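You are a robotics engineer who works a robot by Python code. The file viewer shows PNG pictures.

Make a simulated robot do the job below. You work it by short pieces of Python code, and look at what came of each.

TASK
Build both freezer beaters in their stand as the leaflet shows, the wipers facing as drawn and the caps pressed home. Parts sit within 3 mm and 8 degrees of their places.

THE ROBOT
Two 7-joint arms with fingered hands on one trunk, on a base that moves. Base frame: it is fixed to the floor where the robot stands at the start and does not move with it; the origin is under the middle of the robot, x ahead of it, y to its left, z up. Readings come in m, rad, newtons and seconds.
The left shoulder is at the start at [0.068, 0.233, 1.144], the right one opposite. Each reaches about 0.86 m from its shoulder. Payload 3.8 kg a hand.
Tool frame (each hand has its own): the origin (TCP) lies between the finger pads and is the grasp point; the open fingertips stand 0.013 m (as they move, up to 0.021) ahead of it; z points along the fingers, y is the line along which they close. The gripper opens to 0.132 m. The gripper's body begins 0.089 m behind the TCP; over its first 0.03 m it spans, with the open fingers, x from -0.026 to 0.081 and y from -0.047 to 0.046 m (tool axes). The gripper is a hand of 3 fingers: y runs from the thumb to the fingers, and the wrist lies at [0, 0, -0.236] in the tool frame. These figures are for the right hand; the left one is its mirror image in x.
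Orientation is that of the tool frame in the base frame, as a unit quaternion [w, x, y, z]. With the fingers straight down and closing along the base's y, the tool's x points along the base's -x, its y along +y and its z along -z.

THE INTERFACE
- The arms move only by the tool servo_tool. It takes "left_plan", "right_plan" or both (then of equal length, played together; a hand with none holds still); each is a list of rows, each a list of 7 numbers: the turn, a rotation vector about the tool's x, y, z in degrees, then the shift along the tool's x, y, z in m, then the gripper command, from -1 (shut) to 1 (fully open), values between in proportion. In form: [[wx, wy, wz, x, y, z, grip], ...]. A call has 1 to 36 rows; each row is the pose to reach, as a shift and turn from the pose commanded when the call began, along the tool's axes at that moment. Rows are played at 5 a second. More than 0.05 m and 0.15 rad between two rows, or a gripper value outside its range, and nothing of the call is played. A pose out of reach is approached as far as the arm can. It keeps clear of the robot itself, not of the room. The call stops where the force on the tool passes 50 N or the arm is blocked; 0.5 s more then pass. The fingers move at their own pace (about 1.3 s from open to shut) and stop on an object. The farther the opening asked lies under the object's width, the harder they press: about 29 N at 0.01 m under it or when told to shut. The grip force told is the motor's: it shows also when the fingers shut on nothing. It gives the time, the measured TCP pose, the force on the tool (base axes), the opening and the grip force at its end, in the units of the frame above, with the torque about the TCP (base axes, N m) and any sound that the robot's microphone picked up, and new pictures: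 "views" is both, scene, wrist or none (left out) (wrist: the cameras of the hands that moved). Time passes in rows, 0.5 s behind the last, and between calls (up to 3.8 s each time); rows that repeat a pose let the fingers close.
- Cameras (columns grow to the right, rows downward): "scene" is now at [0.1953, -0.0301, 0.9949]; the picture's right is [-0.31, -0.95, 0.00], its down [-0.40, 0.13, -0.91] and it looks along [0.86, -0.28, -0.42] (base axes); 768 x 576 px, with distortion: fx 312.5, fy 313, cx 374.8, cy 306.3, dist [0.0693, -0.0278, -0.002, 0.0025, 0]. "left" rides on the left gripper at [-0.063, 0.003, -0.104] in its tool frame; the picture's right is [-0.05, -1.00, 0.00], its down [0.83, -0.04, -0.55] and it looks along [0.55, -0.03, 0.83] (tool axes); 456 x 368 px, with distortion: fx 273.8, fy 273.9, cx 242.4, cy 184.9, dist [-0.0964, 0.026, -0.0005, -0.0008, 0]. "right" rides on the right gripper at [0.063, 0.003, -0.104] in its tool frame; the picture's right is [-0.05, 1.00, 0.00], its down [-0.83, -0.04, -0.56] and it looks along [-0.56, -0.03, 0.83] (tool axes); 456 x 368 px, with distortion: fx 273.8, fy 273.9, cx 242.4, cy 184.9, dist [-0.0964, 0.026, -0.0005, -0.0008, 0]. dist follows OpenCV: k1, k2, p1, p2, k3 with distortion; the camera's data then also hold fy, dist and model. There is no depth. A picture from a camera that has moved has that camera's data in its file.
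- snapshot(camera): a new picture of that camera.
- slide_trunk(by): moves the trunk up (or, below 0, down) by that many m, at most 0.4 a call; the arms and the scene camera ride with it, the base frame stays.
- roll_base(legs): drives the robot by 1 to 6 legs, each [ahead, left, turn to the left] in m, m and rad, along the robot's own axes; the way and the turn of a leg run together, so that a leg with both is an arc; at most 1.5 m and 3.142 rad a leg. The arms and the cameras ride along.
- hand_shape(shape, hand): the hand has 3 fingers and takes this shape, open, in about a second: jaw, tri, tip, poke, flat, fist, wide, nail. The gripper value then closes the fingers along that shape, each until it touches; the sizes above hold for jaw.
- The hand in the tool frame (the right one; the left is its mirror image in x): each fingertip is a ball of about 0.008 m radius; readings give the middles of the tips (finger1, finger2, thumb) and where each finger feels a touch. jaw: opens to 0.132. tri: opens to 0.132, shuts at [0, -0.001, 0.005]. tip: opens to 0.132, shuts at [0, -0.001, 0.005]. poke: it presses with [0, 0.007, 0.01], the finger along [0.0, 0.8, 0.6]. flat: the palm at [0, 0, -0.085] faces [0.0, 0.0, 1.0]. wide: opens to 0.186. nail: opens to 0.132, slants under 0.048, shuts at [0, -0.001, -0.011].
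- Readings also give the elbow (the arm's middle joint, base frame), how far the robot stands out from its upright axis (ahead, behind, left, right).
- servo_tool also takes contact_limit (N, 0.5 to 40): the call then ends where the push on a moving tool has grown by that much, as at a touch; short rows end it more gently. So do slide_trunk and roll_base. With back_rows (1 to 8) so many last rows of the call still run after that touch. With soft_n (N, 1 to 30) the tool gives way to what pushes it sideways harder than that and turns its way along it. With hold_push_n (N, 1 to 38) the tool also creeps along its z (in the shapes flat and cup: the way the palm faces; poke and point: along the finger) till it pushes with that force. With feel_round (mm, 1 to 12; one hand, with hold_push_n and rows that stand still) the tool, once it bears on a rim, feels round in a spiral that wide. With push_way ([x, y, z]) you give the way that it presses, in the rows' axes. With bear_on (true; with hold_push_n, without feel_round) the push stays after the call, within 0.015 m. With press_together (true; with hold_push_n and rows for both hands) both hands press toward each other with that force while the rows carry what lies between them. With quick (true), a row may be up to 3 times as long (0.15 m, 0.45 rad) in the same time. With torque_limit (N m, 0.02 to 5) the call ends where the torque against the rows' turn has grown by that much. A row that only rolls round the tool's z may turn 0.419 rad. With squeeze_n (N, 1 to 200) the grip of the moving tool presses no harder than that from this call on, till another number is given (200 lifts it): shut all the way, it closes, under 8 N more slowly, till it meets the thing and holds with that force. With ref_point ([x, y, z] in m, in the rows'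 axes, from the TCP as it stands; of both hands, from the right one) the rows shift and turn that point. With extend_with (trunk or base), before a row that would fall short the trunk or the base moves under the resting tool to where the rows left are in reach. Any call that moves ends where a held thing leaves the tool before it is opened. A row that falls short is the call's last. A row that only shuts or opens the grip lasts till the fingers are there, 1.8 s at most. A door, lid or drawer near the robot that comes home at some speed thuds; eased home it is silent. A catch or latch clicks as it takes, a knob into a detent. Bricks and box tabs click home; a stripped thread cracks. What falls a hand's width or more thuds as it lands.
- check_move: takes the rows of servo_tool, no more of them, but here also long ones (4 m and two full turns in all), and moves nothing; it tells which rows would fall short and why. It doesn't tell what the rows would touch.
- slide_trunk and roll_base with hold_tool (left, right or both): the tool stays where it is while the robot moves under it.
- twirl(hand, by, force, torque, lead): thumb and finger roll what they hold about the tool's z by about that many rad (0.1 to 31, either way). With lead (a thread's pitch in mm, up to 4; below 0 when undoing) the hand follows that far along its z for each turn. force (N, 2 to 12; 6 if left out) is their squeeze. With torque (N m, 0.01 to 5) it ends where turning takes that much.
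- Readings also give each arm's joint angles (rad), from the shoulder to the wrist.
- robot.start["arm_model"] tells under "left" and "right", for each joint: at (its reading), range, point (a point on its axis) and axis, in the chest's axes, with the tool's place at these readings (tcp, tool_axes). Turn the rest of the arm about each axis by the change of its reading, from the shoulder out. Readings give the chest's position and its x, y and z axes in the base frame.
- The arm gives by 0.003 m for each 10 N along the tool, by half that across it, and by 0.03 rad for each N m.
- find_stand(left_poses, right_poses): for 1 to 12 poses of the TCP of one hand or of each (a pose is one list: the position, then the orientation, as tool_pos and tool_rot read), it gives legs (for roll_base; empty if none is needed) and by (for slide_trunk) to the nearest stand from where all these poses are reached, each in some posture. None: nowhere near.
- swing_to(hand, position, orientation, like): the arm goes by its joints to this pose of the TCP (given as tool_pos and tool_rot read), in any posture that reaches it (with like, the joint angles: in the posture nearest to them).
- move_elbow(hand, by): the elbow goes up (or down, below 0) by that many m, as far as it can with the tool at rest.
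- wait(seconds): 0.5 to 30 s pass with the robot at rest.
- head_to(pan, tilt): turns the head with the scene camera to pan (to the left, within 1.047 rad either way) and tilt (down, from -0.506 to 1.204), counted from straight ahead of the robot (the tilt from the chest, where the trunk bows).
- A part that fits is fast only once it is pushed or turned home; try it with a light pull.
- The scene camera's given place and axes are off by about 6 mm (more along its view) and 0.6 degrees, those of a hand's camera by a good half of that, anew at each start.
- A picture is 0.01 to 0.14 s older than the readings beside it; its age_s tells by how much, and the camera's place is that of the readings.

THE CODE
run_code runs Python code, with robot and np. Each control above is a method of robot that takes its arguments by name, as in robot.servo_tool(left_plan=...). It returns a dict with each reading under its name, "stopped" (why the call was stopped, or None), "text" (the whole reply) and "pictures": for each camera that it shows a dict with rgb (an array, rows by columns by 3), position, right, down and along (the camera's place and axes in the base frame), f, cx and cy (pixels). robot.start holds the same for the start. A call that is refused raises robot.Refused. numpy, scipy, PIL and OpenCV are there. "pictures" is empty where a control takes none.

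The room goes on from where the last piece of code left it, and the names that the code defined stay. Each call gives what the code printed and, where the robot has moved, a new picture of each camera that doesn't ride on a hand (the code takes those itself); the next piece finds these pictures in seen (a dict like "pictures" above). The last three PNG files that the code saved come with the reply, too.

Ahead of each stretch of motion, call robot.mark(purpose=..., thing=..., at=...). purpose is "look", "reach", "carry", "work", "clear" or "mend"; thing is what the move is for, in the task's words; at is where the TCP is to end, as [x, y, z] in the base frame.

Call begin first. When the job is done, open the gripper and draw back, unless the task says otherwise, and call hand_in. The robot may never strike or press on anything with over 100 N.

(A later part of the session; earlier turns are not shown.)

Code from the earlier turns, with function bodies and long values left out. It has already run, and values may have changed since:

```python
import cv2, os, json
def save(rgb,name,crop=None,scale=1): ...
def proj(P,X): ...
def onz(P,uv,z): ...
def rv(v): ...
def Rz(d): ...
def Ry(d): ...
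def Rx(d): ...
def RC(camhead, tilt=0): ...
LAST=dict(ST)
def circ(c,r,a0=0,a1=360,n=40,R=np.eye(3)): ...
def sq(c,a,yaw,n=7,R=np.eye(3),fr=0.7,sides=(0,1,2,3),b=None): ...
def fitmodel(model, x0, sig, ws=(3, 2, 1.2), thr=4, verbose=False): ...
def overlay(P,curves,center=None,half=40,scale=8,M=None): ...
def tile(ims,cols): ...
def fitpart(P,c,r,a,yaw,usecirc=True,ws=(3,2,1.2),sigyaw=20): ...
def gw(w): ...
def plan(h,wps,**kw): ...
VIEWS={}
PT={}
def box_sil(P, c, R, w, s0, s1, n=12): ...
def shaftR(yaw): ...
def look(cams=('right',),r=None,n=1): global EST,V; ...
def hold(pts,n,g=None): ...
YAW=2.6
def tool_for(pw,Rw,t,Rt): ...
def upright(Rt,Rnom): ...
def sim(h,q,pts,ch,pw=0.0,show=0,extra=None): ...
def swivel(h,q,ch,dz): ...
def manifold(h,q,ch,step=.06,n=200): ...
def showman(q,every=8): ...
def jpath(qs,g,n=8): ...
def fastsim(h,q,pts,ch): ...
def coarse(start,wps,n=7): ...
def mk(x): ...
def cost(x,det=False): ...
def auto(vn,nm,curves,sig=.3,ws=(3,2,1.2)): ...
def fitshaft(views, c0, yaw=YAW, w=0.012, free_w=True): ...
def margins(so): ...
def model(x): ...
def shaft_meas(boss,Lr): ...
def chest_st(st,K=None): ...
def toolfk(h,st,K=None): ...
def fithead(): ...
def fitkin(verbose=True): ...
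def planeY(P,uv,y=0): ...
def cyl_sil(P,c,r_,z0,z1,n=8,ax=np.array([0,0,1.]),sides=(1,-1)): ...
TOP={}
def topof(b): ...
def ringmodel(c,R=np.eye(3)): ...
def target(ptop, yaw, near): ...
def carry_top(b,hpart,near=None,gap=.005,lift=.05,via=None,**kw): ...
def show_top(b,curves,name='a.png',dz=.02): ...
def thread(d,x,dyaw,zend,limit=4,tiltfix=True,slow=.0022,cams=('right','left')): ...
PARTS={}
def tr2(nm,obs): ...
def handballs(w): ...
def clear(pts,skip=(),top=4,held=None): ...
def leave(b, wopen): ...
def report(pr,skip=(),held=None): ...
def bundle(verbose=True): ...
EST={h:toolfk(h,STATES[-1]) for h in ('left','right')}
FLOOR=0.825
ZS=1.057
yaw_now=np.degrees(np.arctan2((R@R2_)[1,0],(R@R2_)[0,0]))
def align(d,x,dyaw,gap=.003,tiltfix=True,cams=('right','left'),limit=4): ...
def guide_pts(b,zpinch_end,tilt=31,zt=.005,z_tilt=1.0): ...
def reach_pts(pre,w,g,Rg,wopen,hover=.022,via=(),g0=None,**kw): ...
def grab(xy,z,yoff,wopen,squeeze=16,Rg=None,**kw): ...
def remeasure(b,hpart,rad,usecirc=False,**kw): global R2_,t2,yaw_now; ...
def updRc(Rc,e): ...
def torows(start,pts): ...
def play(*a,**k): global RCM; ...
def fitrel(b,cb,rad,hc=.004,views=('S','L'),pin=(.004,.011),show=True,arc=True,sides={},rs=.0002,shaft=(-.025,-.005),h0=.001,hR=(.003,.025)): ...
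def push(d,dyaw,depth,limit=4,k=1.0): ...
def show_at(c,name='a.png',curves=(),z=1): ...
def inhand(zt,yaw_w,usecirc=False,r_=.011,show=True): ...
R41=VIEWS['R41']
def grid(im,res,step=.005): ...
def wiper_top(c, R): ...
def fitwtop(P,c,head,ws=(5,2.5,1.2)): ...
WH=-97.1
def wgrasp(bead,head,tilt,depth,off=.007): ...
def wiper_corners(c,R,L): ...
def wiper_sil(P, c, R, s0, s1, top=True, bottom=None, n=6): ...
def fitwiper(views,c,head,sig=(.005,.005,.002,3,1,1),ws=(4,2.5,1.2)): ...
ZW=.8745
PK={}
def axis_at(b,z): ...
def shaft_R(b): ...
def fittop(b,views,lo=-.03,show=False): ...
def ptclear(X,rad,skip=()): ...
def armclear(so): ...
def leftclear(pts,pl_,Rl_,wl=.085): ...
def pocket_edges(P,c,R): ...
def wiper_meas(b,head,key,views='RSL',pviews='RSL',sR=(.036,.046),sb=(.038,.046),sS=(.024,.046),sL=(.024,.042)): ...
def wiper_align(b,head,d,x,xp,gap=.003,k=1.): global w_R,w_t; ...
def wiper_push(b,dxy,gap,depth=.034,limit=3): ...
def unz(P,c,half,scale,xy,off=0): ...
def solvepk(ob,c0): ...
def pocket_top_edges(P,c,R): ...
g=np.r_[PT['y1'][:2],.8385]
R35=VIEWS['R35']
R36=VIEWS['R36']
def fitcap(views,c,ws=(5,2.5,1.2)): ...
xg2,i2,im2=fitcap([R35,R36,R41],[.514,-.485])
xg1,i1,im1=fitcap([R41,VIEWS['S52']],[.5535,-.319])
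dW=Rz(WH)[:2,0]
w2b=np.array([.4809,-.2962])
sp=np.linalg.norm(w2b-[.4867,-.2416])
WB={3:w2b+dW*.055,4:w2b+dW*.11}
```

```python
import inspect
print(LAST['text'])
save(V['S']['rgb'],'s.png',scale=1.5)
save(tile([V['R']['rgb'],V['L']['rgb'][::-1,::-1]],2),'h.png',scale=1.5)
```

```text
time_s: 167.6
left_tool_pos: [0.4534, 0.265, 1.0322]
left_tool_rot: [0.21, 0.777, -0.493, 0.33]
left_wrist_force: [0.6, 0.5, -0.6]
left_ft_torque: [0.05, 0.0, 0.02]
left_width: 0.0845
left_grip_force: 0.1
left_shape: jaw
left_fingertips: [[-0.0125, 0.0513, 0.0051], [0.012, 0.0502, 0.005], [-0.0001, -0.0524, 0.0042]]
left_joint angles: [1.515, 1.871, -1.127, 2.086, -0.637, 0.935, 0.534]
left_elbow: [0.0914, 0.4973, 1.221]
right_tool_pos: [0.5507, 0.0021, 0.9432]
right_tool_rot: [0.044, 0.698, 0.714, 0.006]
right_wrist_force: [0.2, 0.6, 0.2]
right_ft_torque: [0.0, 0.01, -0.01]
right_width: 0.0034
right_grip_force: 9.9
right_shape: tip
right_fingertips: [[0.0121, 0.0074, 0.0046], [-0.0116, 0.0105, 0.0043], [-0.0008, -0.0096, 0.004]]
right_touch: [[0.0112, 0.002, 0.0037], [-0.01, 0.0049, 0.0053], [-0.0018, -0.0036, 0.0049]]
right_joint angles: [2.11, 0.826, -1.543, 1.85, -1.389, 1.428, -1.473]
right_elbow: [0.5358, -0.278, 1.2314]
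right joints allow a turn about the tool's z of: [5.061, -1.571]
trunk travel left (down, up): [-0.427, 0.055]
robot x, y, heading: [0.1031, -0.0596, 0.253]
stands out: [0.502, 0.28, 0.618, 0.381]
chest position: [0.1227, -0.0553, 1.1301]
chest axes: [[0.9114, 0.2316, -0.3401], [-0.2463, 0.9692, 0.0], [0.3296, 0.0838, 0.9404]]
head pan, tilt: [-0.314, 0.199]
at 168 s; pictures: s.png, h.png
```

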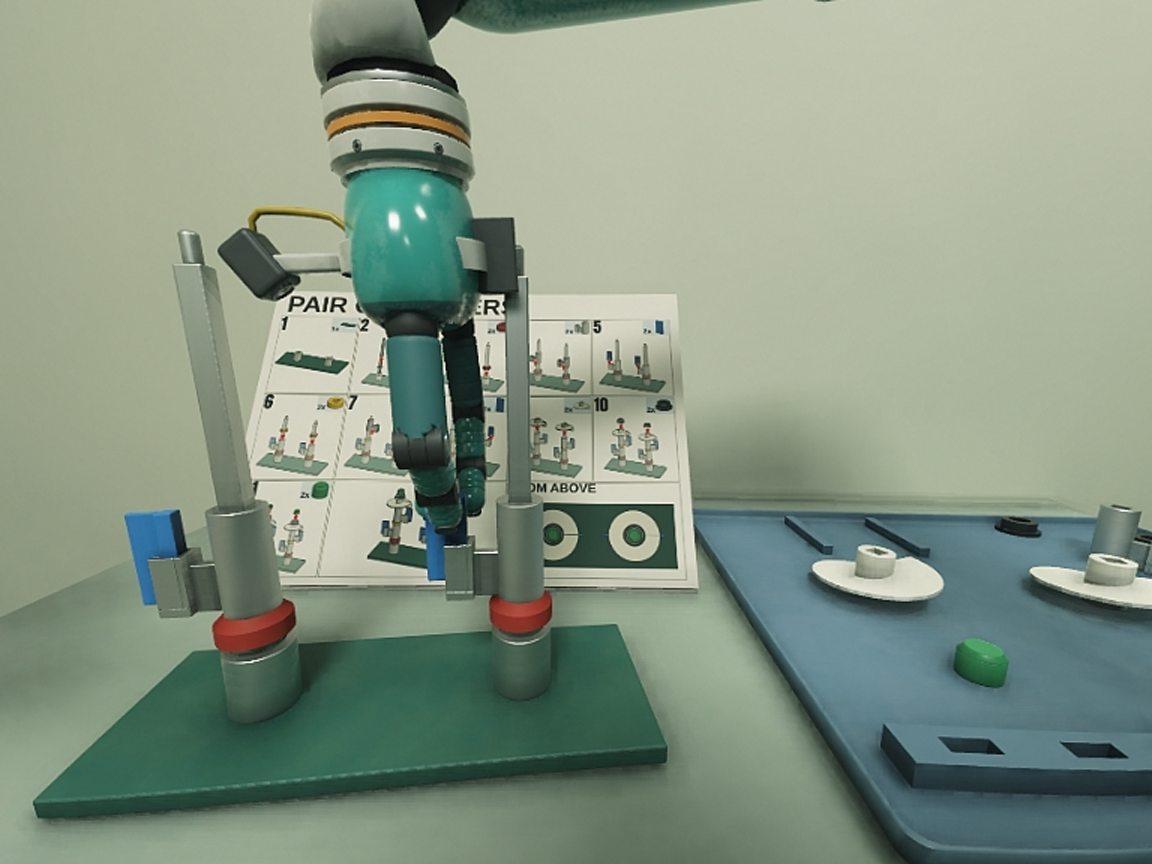

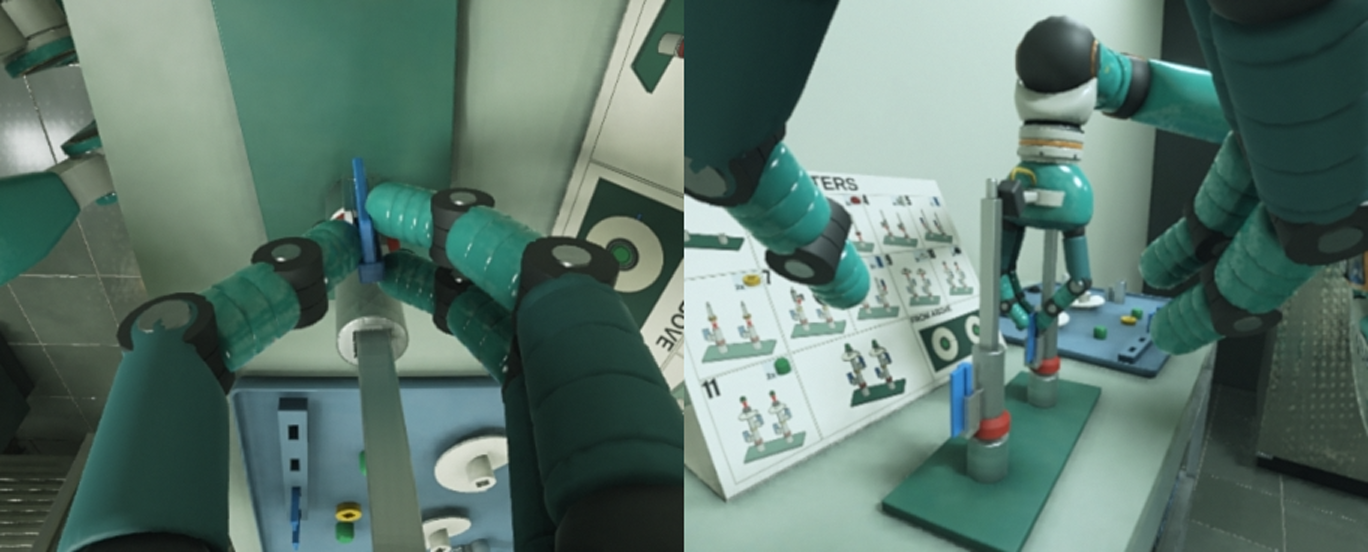

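```python
p,R=EST['right']
print(FLOOR,ZS,TOP)
for H in (105,112,120):
    Rg=RC(H);g=np.r_[PARTS['y1'][0],FLOOR+.0145]-Rg[:,1]*.001
    pre=[(p,R,gw(.024))]*2
    w=[(np.r_[p[:2],1.0],R,None),(np.r_[p[:2],1.112],R,None),([.548,-.10,1.112],None,None)]
    pr=reach_pts(pre,w,g,Rg,.037,hover=.03)
    print(H);report(pr,skip=('LwR','y1','LpR'))
    print('   at floor',clear([(g,Rg,gw(.037))],('y1',)), leftclear(pr,*EST['left']))
```

```text
0.825 1.057 {'bL': (array([0.5442, 0.1076, 1.057 ]), 2.6), 'bR': (array([ 0.5497, -0.0364,  1.057 ]), 2.6)}
105
rows 20 margins [0.63 0.43 0.79 0.23 1.39 0.29 0.24] err 0.0 elbow z 1.23 1.3 end [ 1.75  2.1  -1.77  2.18 -1.48  1.14 -2.76]
[('sL', 7, 0), ('LhR', 12, 0), ('sR', 12, 0), ('w4_2', 20, 19)]
   at floor [('rack14', 13, 0), ('w4_2', 15, 0), ('w4_1', 21, 0), ('rack13', 23, 0)] 176
112
rows 20 margins [0.63 0.43 0.8  0.23 1.39 0.29 0.12] err 0.0 elbow z 1.23 1.3 end [ 1.74  2.1  -1.77  2.18 -1.47  1.13 -2.88]
[('sL', 7, 0), ('LhR', 12, 0), ('sR', 12, 0), ('w4_2', 25, 19)]
   at floor [('rack14', 17, 0), ('w4_2', 21, 0), ('g2', 25, 0), ('w4_1', 27, 0)] 176
120
rows 20 margins [0.63 0.43 0.59 0.23 1.34 0.29 0.01] err 5.8 elbow z 1.22 1.3 end [ 1.98  2.11 -1.98  2.18 -1.52  1.18 -3.  ]
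[('sL', 7, 0), ('LhR', 12, 0), ('sR', 12, 0), ('g2', 28, 19)]
   at floor [('g2', 20, 0), ('rack14', 21, 0), ('w4_2', 27, 0), ('rack13', 32, 0)] 176
at 168 s; pictures: none, as the robot has not moved
```

```python
Rg=RC(105);g=np.r_[PARTS['y1'][0],FLOOR+.0145]-Rg[:,1]*.001
pre=[(p,R,gw(.024))]*2
w=[(np.r_[p[:2],1.0],R,None),(np.r_[p[:2],1.112],R,None),([.548,-.10,1.112],None,None)]
pr=reach_pts(pre,w,g,Rg,.037,hover=.03)
print([ (np.round(a[0],3),round((a[2]+1)*.066,3)) for a in pr])
robot.mark(purpose='clear',thing='wiper',at=[float(p[0]),float(p[1]),1.112])
n1=8
# one flowing call; the mark for the reach is set before it as the rise is only its first part
robot.mark(purpose='reach',thing='yellow ring',at=[float(v) for v in g])
r=play(pr,cams=('right','left'))
c=np.r_[PARTS['y1'][0],FLOOR+.010]
x,info,im=fitpart(V['R'],c,.01475,.0127,32);print(x,info)
save(tile([im,cv2.resize(V['R']['rgb'],None,fx=1.3,fy=1.3)],2),'a.png')
save(V['S']['rgb'],'s.png',scale=1.5)
```

```text
[(array([0.549, 0.002, 0.944]), 0.024), (array([0.549, 0.002, 0.944]), 0.024), (array([0.549, 0.002, 0.955]), np.float64(0.024)), (array([0.549, 0.002, 0.987]), np.float64(0.024)), (array([0.549, 0.002, 1.029]), np.float64(0.024)), (array([0.549, 0.002, 1.071]), np.float64(0.024)), (array([ 0.549, -0.019,  1.106]), np.float64(0.024)), (array([ 0.548, -0.06 ,  1.112]), np.float64(0.024)), (array([ 0.547, -0.102,  1.104]), np.float64(0.024)), (array([ 0.545, -0.14 ,  1.088]), np.float64(0.026)), (array([ 0.542, -0.177,  1.066]), np.float64(0.027)), (array([ 0.54 , -0.213,  1.044]), np.float64(0.028)), (array([ 0.537, -0.249,  1.022]), np.float64(0.03)), (array([ 0.534, -0.285,  1.   ]), np.float64(0.031)), (array([ 0.531, -0.321,  0.979]), np.float64(0.033)), (array([ 0.529, -0.357,  0.957]), np.float64(0.034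)), (array([ 0.526, -0.394,  0.935]), np.float64(0.035)), (array([ 0.524, -0.427,  0.909]), np.float64(0.037)), (array([ 0.523, -0.436,  0.88 ]), np.float64(0.037)), (array([ 0.523, -0.436,  0.869]), 0.037)]
S57 r t 172.9 stop:  | pos [ 0.5252 -0.4376  0.8695] err [ 2.3 -1.7 -0. ] [-0.08 -0.15 -0.48] F [0.3, 0.0, -0.6] T [0.03, -0.02, 0.0] w 0.0356 gf 0.2 elb [ 0.29 -0.58  1.23] q [1.73, 2.089, -1.773, 2.164, -1.478, 1.124, -2.749] pitch 19.47
[ 0.5251 -0.4363  0.0149  0.0128 31.0449] (0.1, 68, 68)
at 173 s; pictures: scene, a.png, s.png
```

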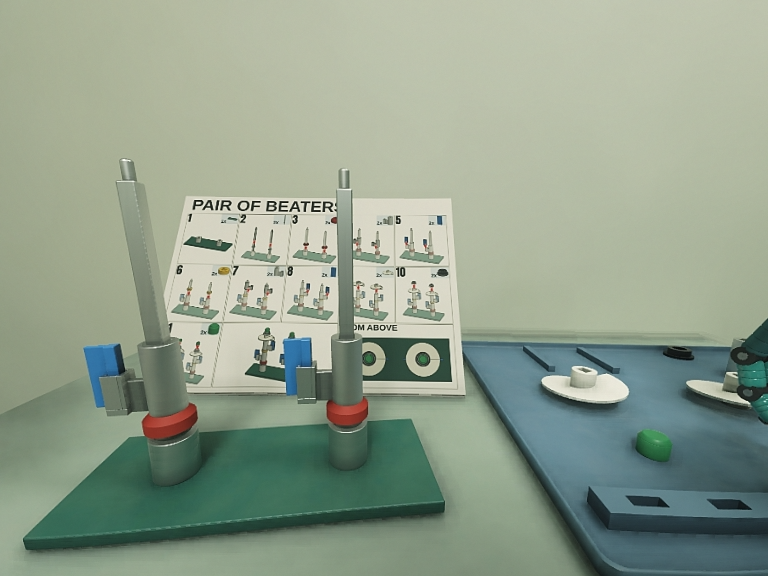

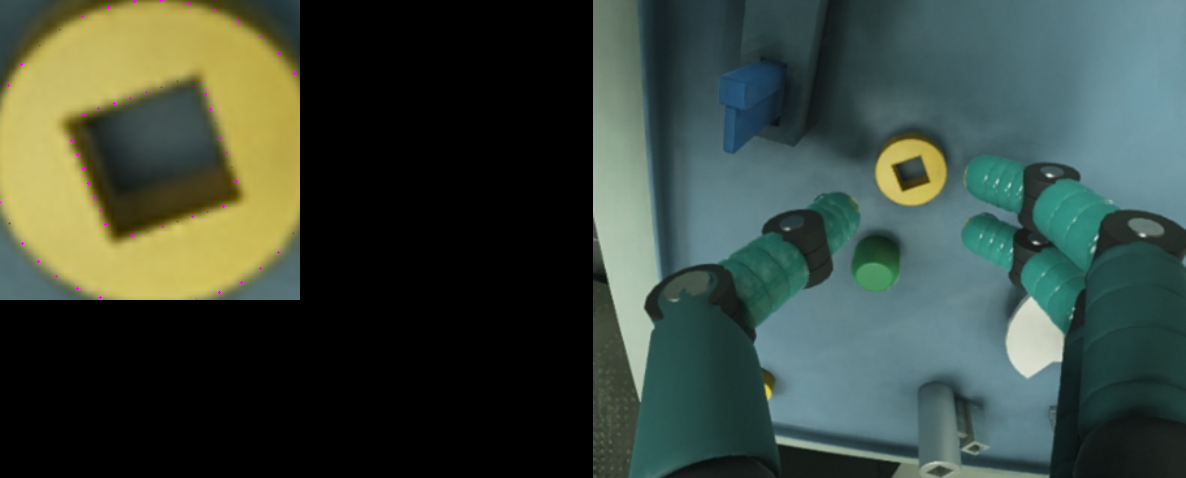

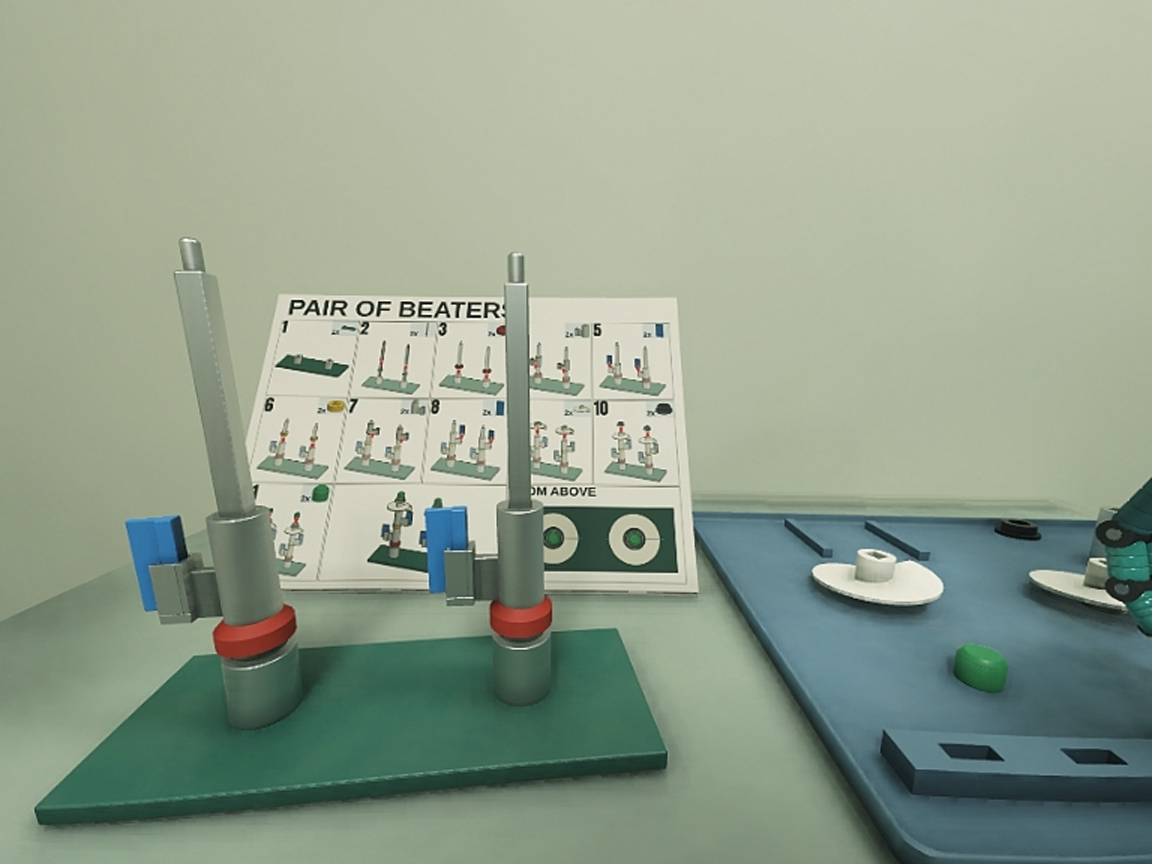

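```python
xy1=x.copy()
for b in ('bL','bR'): fittop(b,[V['S'],V['L']])
for b in ('bL','bR'):
    c=np.r_[PK[b][:2],.9405]
    xw,iw,ims=fitwiper([(V['S'],.002,.017,True,None),(V['L'],.002,.017,True,None)],c,92.6);print(b,xw,iw)
    save(tile(ims,2),f'w{b}.png')
```

```text
bL top [0.5446 0.1079] off boss mm [0.1 4.3] (0.35, 64, 64)
bR top [ 0.5505 -0.0363] off boss mm [-0.2  0. ] (0.32, 64, 64)
bL [ 0.545   0.1393  0.941  94.6134  0.0979 -1.193 ] (0.48, 36, 36)
bR [ 0.5508 -0.0026  0.9417 95.318  -0.0127  0.3172] (0.14, 36, 36)
at 173 s; pictures: wbL.png, wbR.png
```

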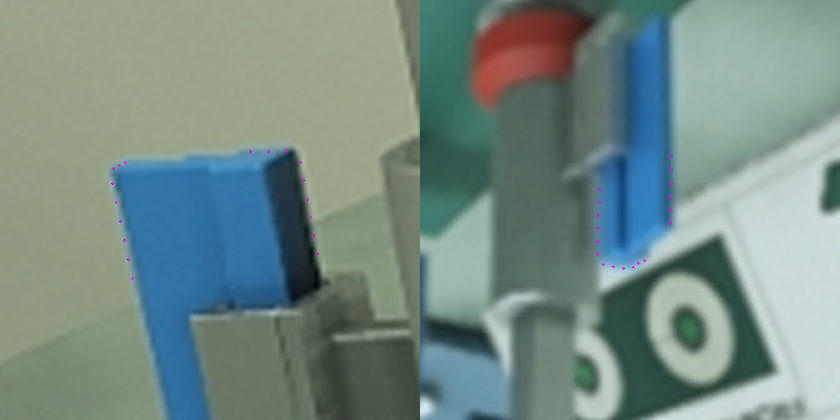

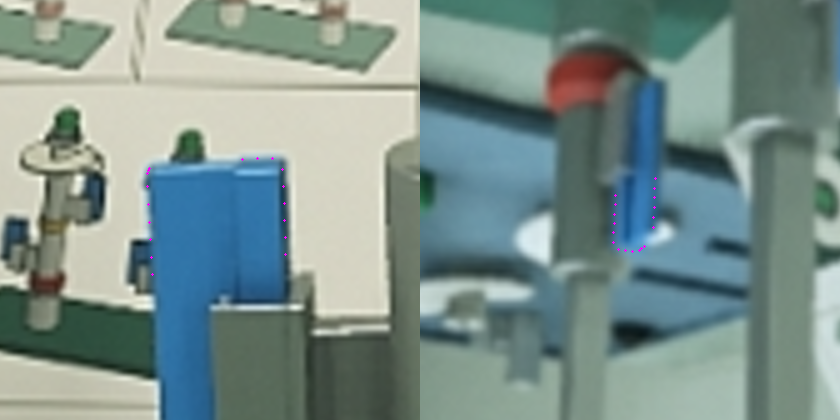

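```python
def ringgrab(xy,wopen,yoff=.0015,squeeze=14,Rg=None):
    p,R=EST['right'];Rg=R if Rg is None else Rg;g=np.r_[xy,FLOOR+.0125]-Rg[:,1]*yoff;g[2]=FLOOR+.0125
    pts=plan('right',[(g+[0,0,.015],Rg,gw(wopen)),(g+[0,0,.005],Rg,gw(wopen))],vmax=.008,blend=.006,ramp=1)+[(g+[0,0,.0025],Rg,gw(wopen)),(g,Rg,gw(wopen))]
    r=play(pts,contact_limit=3)
    p,R=EST['right'];print('TCP over floor',round((p[2]-FLOOR)*1e3,1))
    return r
r=ringgrab(xy1[:2],.037,Rg=RC(105))
p,R=EST['right'];x,info,im=fitpart(V['R'],np.r_[xy1[:2],FLOOR+.010],.01475,.0127,31);print(x,info,R.T@(np.r_[x[:2],FLOOR+.01]-p))
save(V['R']['rgb'],'a.png',scale=2)
```

```text
S58 r t 175.3 stop: stopped in row 7 (right hand): the force on the tool changed | pos [ 0.5218 -0.4351  0.8397] err [-1.8  1.5  2.2] [-0.08 -0.11  0.07] F [0.0, 0.3, 0.3] T [0.02, -0.03, 0.0] w 0.0362 gf 0.1 elb [ 0.31 -0.57  1.23] q [1.67, 2.044, -1.813, 2.164, -1.534, 1.028, -2.719] pitch 19.48
  >> right_touch: [-, [-0.0103, 0.025, 0.0141], -]
TCP over floor 14.7
[ 0.5245 -0.4361  0.015   0.0128 31.1113] (0.1, 68, 68) [-0.0017  0.0023  0.0047]
at 175 s; pictures: scene, a.png
```

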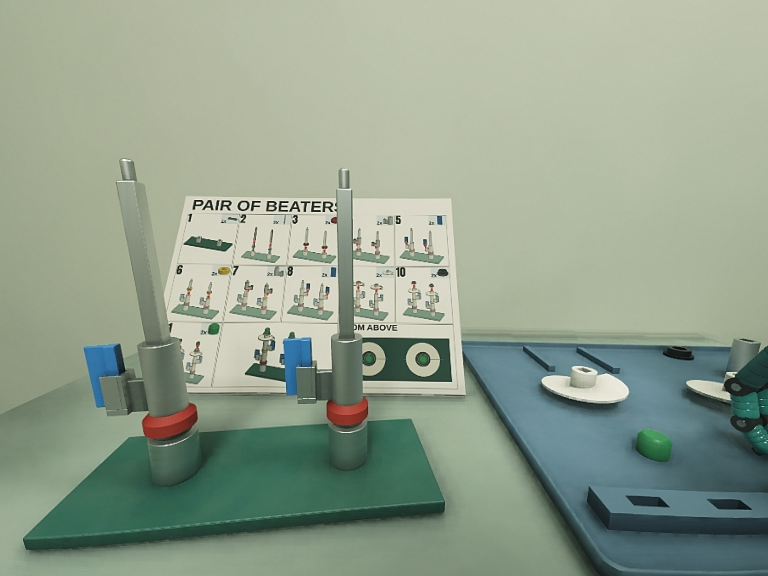

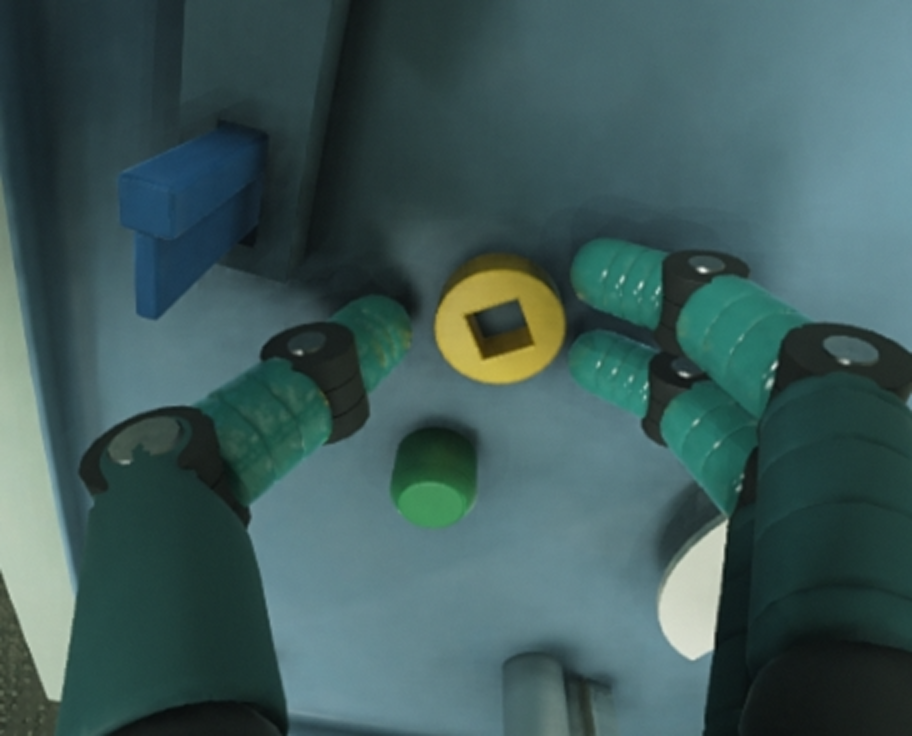

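```python
p,R=EST['right']
r=play([(p,R,-1)]*3,squeeze_n=14,hold_push_n=3)
p,R=EST['right']
pt_t,pt_R,im=inhand(FLOOR+.010-p[2],31,True,.0149)
print(LAST['right_fingertips'])
save(tile([im,V['R']['rgb']],2),'a.png',scale=1.5)
PARTS.pop('y1')
pr=carry_top('bL',.010,near=RC(165));print(clear(pr,held=.03),leftclear(pr,*EST['left']),np.round(pr[-1][0],4))
```

```text
S59 r t 177.2 stop:  | pos [ 0.5227 -0.4352  0.8394] err [ 0.8 -0.1 -0.3] [-0.05 -0.11 -0.06] F [0.4, 0.8, 2.3] T [-0.04, -0.03, 0.01] w 0.0231 gf 14.7 elb [ 0.31 -0.57  1.23] q [1.669, 2.042, -1.813, 2.162, -1.536, 1.026, -2.717] pitch 19.47
  >> right_mean force: [-0.26, -0.24, 2.94] | right_touch: [[0.0074, 0.0134, 0.005], [-0.0098, 0.0147, 0.0079], [0.0002, -0.0144, 0.0047]]
in hand [-1.5  1.9  4.4] yaw 29.1 side 12.9 (0.18, 59, 68)
[[0.012, 0.0184, 0.0041], [-0.012, 0.0193, 0.0052], [-0.0003, -0.0189, 0.0032]]
rows 18 margins [0.67 0.47 0.77 0.25 1.35 0.29 0.03] err 0.0 elbow z 1.23 1.29 end [ 2.29  0.57 -1.35  1.34 -1.17  1.68 -2.97]
[('sL', 13, 16), ('w4_2', 16, 0), ('rack14', 19, 0), ('w4_1', 22, 0)] 148 [0.5427 0.1064 1.0904]
at 177 s; pictures: scene, a.png
```

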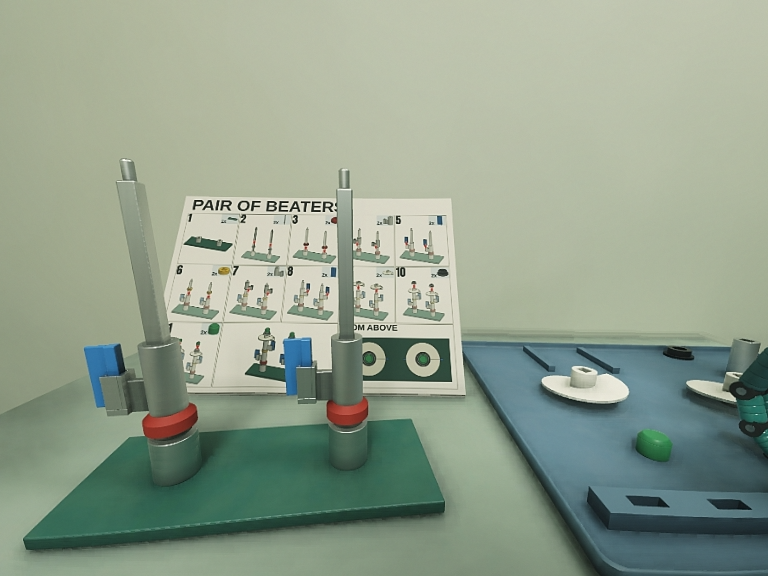

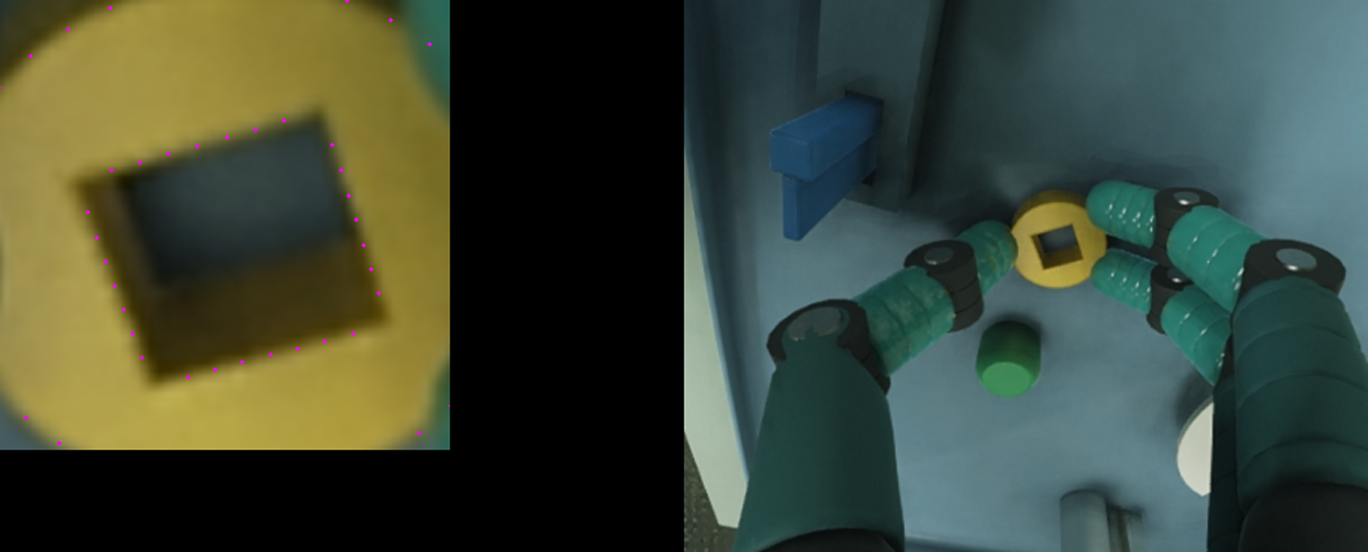

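```python
pr=carry_top('bL',.010,near=RC(78));print(clear(pr,held=.03),leftclear(pr,*EST['left']),np.round(pr[-1][0],4))
robot.mark(purpose='carry',thing='yellow ring',at=[float(PT['bL'][0]),float(PT['bL'][1]),.99])
r=play(pr,cams=('right','left'))
d,x=remeasure('bL',.010,.0149,True,hc=.003)
print(yaw_now)
```

```text
rows 18 margins [0.62 0.47 0.77 0.25 1.35 0.31 0.27] err 0.0 elbow z 1.23 1.3 end [ 2.34  0.56 -1.43  1.31 -1.12  1.64 -1.42]
[('sL', 14, 17), ('w4_2', 16, 0), ('rack14', 19, 0), ('w4_1', 22, 0)] 149 [0.5431 0.1098 1.0904]
S60 r t 181.2 stop:  | pos [0.5427 0.1106 1.0871] err [-0.4  0.7 -3.3] [0.12 0.33 0.45] F [-0.2, -0.8, 0.2] T [-0.01, 0.0, -0.02] w 0.0231 gf 14.3 elb [ 0.5  -0.18  1.29] q [2.347, 0.559, -1.436, 1.316, -1.108, 1.637, -1.431] pitch 19.85
  >> right_touch: [[0.0083, 0.0135, 0.0047], [-0.0092, 0.015, 0.0044], [0.0002, -0.0123, 0.0037]]
in hand [-1.7  2.1  4.4] yaw 3.8 side 12.8 (0.32, 49, 68)
part-pin mm [ 2.39  2.28 17.03] tilt [-0.1  1.2] r 15.2 pin-known [0.12 0.07] fit-guess [2.71 1.83 1.33] (0.4, 112, 114)
3.826936798533095
at 181 s; pictures: scene, a.png
```

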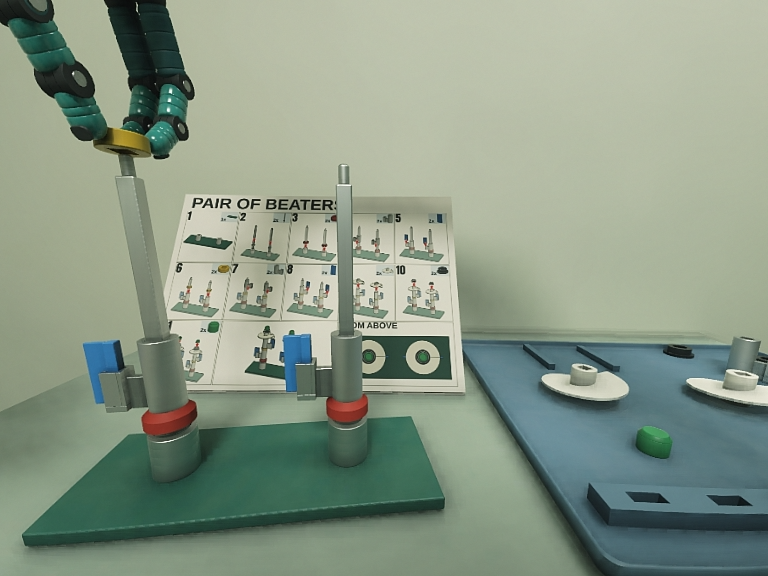

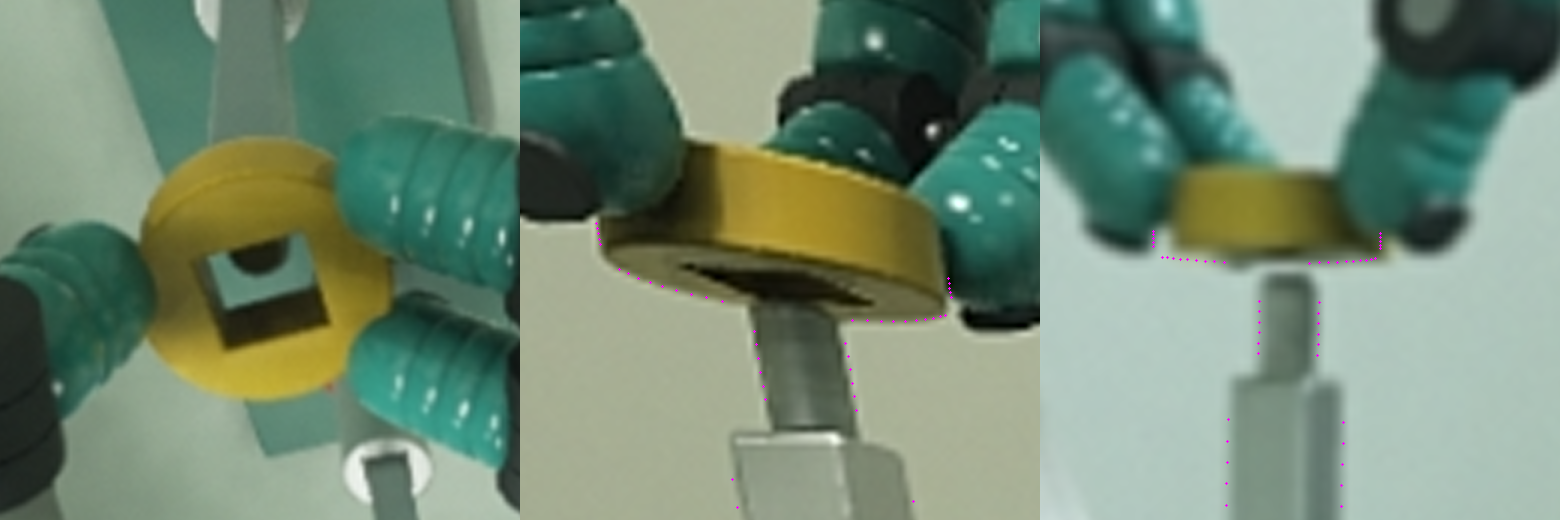

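```python
YEL=(.5,.5,-1)
def fitring(b,rad,h,cw=YEL,pin=(.004,.011),shaft=(-.025,-.005),bore=True,show=True,rb=None,Lsides=(1,-1),Rshaft=(-.07,-.04),pol=-1):
    global yaw_now
    p,R=EST['right'];ct=p+R@pt_t;Rw=R@pt_R;y0=np.degrees(np.arctan2(Rw[1,0],Rw[0,0]));y0=(y0-YAW+45)%90-45+YAW
    T=topof(b);rb=rb or rad
    def model(x):
        c=np.array(x[:3]);Rr=Rx(x[3])@Ry(x[4]);t=np.r_[x[6:8],ZS];top=c+Rr[:,2]*h;o=[]
        P=V['R'];hd=np.degrees(np.arctan2(*(c-P['position'])[1::-1]))
        o.append((P,sq(top,.0128,x[5],R=Rr),1))
        o.append((P,circ(top,rad,hd-60,hd+60,14,Rr),pol,cw))
        o.append((P,circ(c,rb,hd+180-50,hd+180+50,12,Rr),pol,cw))
        if Rshaft: o+=[(P,e,0) for e in box_sil(P,t,Rz(YAW),.01175,*Rshaft,6)]
        for k in 'SL':
            P=V[k];hd=np.degrees(np.arctan2(*(c-P['position'])[1::-1]))
            below=P['position'][2]<c[2];a0=hd if below else hd+180
            X,Tt,N=circ(c,rb,a0-80,a0+80,26,Rr);N=N*.2-Rr[:,2]
            u=np.cross([0,0,1.],c-P['position']);lat=(X-c)@u/np.linalg.norm(u)/rb;m=(np.abs(lat)>.4)&(np.abs(lat)<(.98 if k=='S' else .7))
            o.append((P,(X[m],Tt[m],N[m]),pol,cw))
            sd=(1,-1) if k=='S' else Lsides
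            o+=[(P,e,pol,cw) for e in cyl_sil(P,c,rb,.0005,.002,3,Rr[:,2],sd)]
            if pin: o+=[(P,e,0) for e in cyl_sil(P,t,.004,pin[0],pin[1],6)]
            if shaft: o+=[(P,e,0) for e in box_sil(P,t,Rz(YAW),.01175,shaft[0],shaft[1],8)]
        return o
    cb=ct-[0,0,h]
    x,info=fitmodel(model,[*cb,0,0,y0,*T[:2]],[.003,.003,.003,2,2,3,.003,.003],ws=(3,2,1.2),thr=2)
    d=np.r_[x[:2]-x[6:8],x[2]-ZS];yaw_now=x[5]
    print('part-pin mm',np.round(d*1e3,2),'tilt',np.round(x[3:5],1),'yaw',round(x[5],1),'pin-known',np.round((x[6:8]-T[:2])*1e3,2),'fit-guess',np.round((x[:3]-cb)*1e3,2),info)
    if show:
        md=model(x)
        save(tile([overlay(V[k],[m[1][0] for m in md if m[0] is V[k]],center=proj(V[k],T+[0,0,.012])[0],half=h_,scale=s_)[::d_,::d_] for k,h_,s_,d_ in (('R',65,4,1),('S',43.4,6,1),('L',32.5,8,-1))],3),'a.png')
    return d,x
d,x=fitring('bL',.0149,.010,Lsides=())
```

```text
part-pin mm [-0.21  0.87 16.09] tilt [0.7 0.6] yaw 3.3 pin-known [-0.04  0.02] fit-guess [0.14 0.12 0.39] (0.38, 138, 154)
at 181 s; pictures: a.png
```

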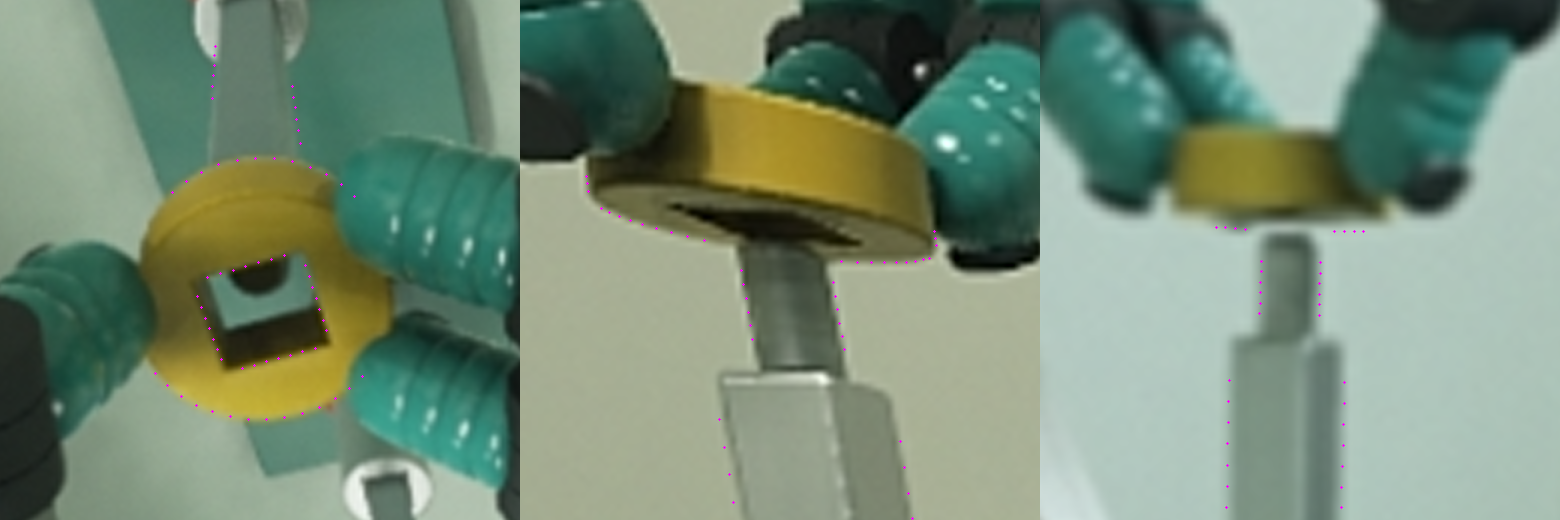

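```python
r=align(d,x,YAW-yaw_now,gap=.0035)
d,x=fitring('bL',.0149,.010,Lsides=(),pin=None,shaft=(-.028,-.008))
```

```text
S61 r t 182.5 stop:  | pos [0.5414 0.1092 1.0761] err [-1.4 -0.7  1.6] [ 0.18  0.14 -0.09] F [0.4, 0.0, 0.3] T [-0.01, 0.01, 0.0] w 0.0231 gf 14.3 elb [ 0.5  -0.18  1.29] q [2.337, 0.56, -1.447, 1.346, -1.122, 1.62, -1.4] pitch 19.85
  >> right_touch: [[0.0084, 0.0139, 0.0054], [-0.0095, 0.0154, 0.0048], [-0.0001, -0.0134, 0.0045]]
part-pin mm [-0.98 -0.28  5.08] tilt [-0.  -0.4] yaw 1.9 pin-known [-0.31 -0.43] fit-guess [ 0.38 -0.01  0.41] (0.45, 113, 130)
at 183 s; pictures: scene, a.png
```

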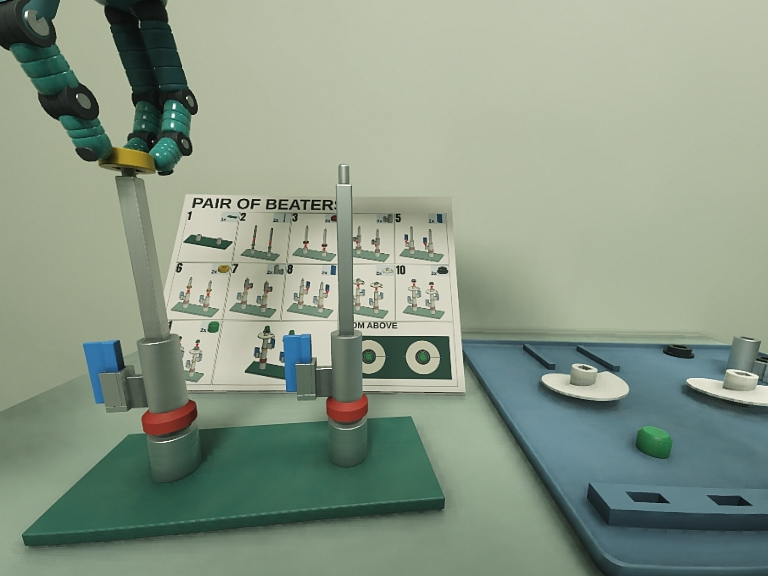

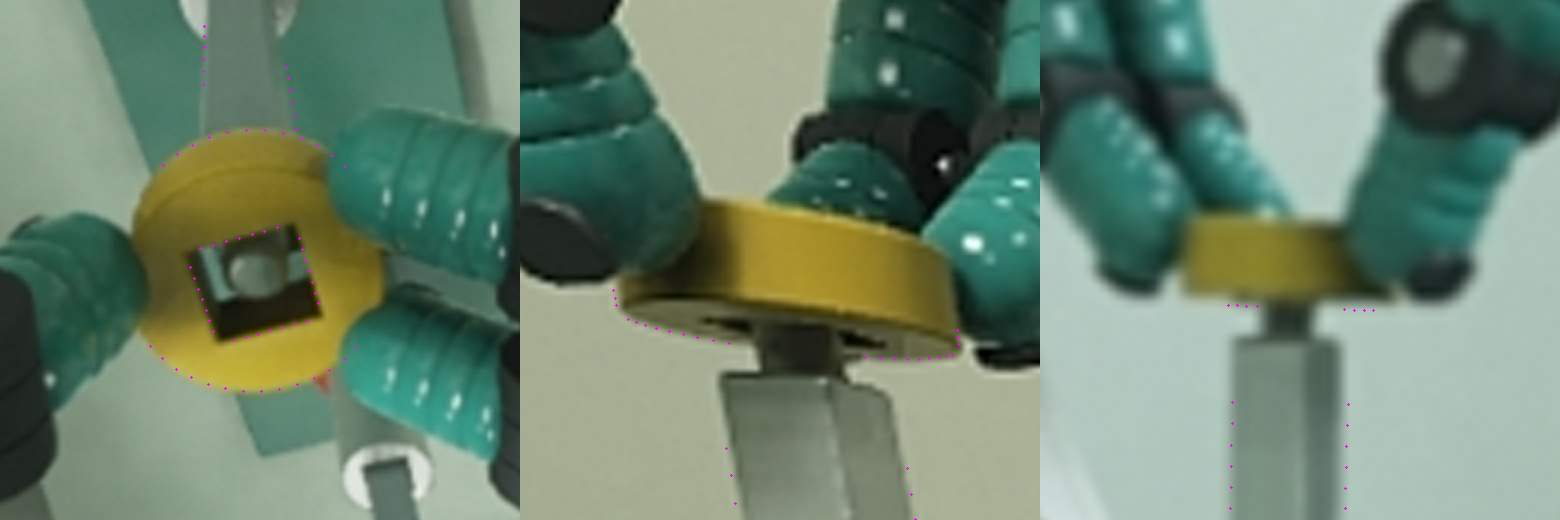

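```python
def push2(b,d,dyaw,zend,limit=4):
    p,R=EST['right'];p1=p-np.r_[d[:2],0];R1_=Rz(dyaw)@R;g=d[2];ax=shaft_R(b)[:,2];ax=ax/ax[2]
    tot=p[2]-zend;zz=[0,max(g-.002,.0005),g,g+.002,g+.004,g+.008]
    while zz[-1]<tot-1e-6: zz.append(min(zz[-1]+.005,tot))
    pts=[(p1-[0,0,z]-np.r_[ax[:2],0]*max(z-g,0),R1_,-1) for z in zz]
    r=play(pts,cams=('right','left'),contact_limit=limit)
    print('bottom below shoulder',round((p[2]-EST['right'][0][2]-g)*1e3,1));return r
r=push2('bL',np.array([-.00055,-.00045,.0051]),.3,.992)
show_at(np.r_[topof('bL')[:2],EST['right'][0][2]-.005])
```

```text
S62 r t 187.1 stop:  | pos [0.5425 0.1076 0.9937] err [ 0.6 -0.4  1.7] [ 0.03 -0.07 -0.44] F [0.2, -0.6, 0.1] T [0.03, -0.02, 0.01] w 0.0232 gf 14.2 elb [ 0.52 -0.19  1.25] q [2.215, 0.555, -1.499, 1.461, -1.227, 1.484, -1.337] pitch 19.85
  >> right_touch: [[0.0084, 0.0138, 0.005], [-0.0096, 0.0149, 0.0046], [0.0005, -0.0124, 0.004]]
bottom below shoulder 77.3
at 187 s; pictures: scene, a.png
```

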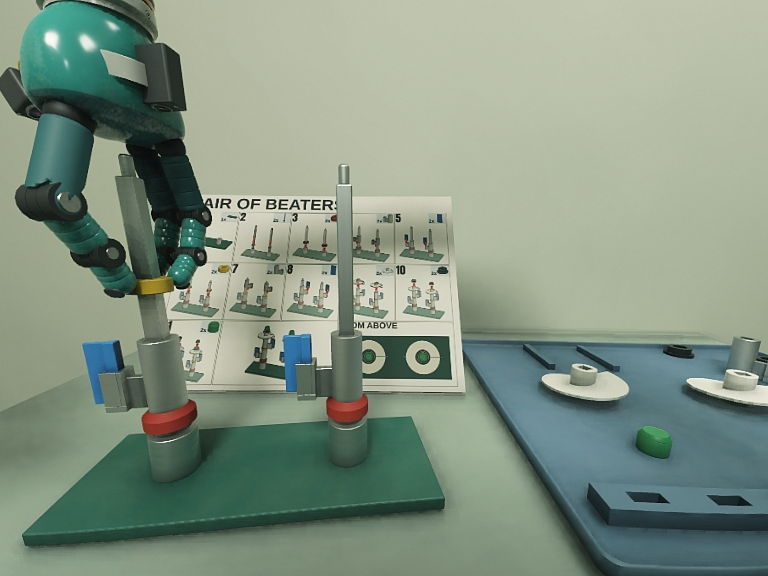

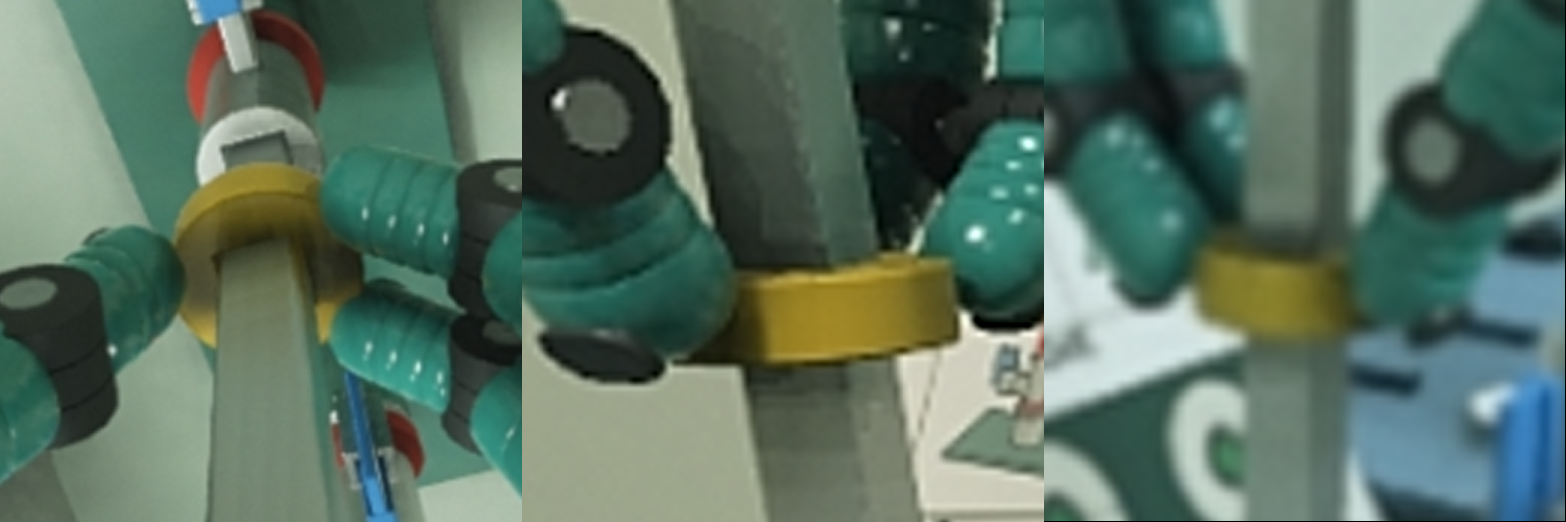

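```python
pre,w=leave('bL',.038)
Rg=RC(70);g=np.r_[PARTS['y2'][0],FLOOR+.0145]-Rg[:,1]*.0015
pr=reach_pts(pre,w,g,Rg,.040,hover=.03)
report(pr,skip=('y2',))
print(clear([(g,Rg,gw(.04))],('y2',)))
robot.mark(purpose='reach',thing='yellow ring',at=[float(v) for v in g])
r=play(pr,cams=('right','left'))
c=np.r_[PARTS['y2'][0],FLOOR+.010]
x,info,im=fitpart(V['R'],c,.01475,.0127,-10,ws=(6,3,2,1.2));print(x,info);xy1=x.copy()
save(tile([im,cv2.resize(V['R']['rgb'],None,fx=1.3,fy=1.3)],2),'a.png')
```

```text
rows 23 margins [0.63 0.05 0.53 0.16 1.42 0.33 0.21] err 0.0 elbow z 1.21 1.3 end [ 1.93  2.49 -2.03  1.91 -1.44  1.21 -2.79]
[('sL', 6, 0), ('sR', 24, 6), ('LhL', 42, 0), ('LwL', 49, 0)]
[('hC', 55, 0), ('hCp', 90, 0), ('g2', 108, 0), ('d2', 125, 0)]
S63 r t 192.9 stop:  | pos [ 0.4459 -0.6104  0.8687] err [ 0.6 -0.1 -0.8] [-0.11 -0.13  0.27] F [0.8, 0.2, -1.0] T [0.02, -0.03, -0.01] w 0.0401 gf 0.1 elb [ 0.17 -0.58  1.21] q [1.892, 2.466, -2.039, 1.913, -1.435, 1.178, -2.789] pitch 19.31
[  0.4471  -0.6113   0.0148   0.0129 -10.0158] (0.15, 68, 68)
at 193 s; pictures: scene, a.png
```

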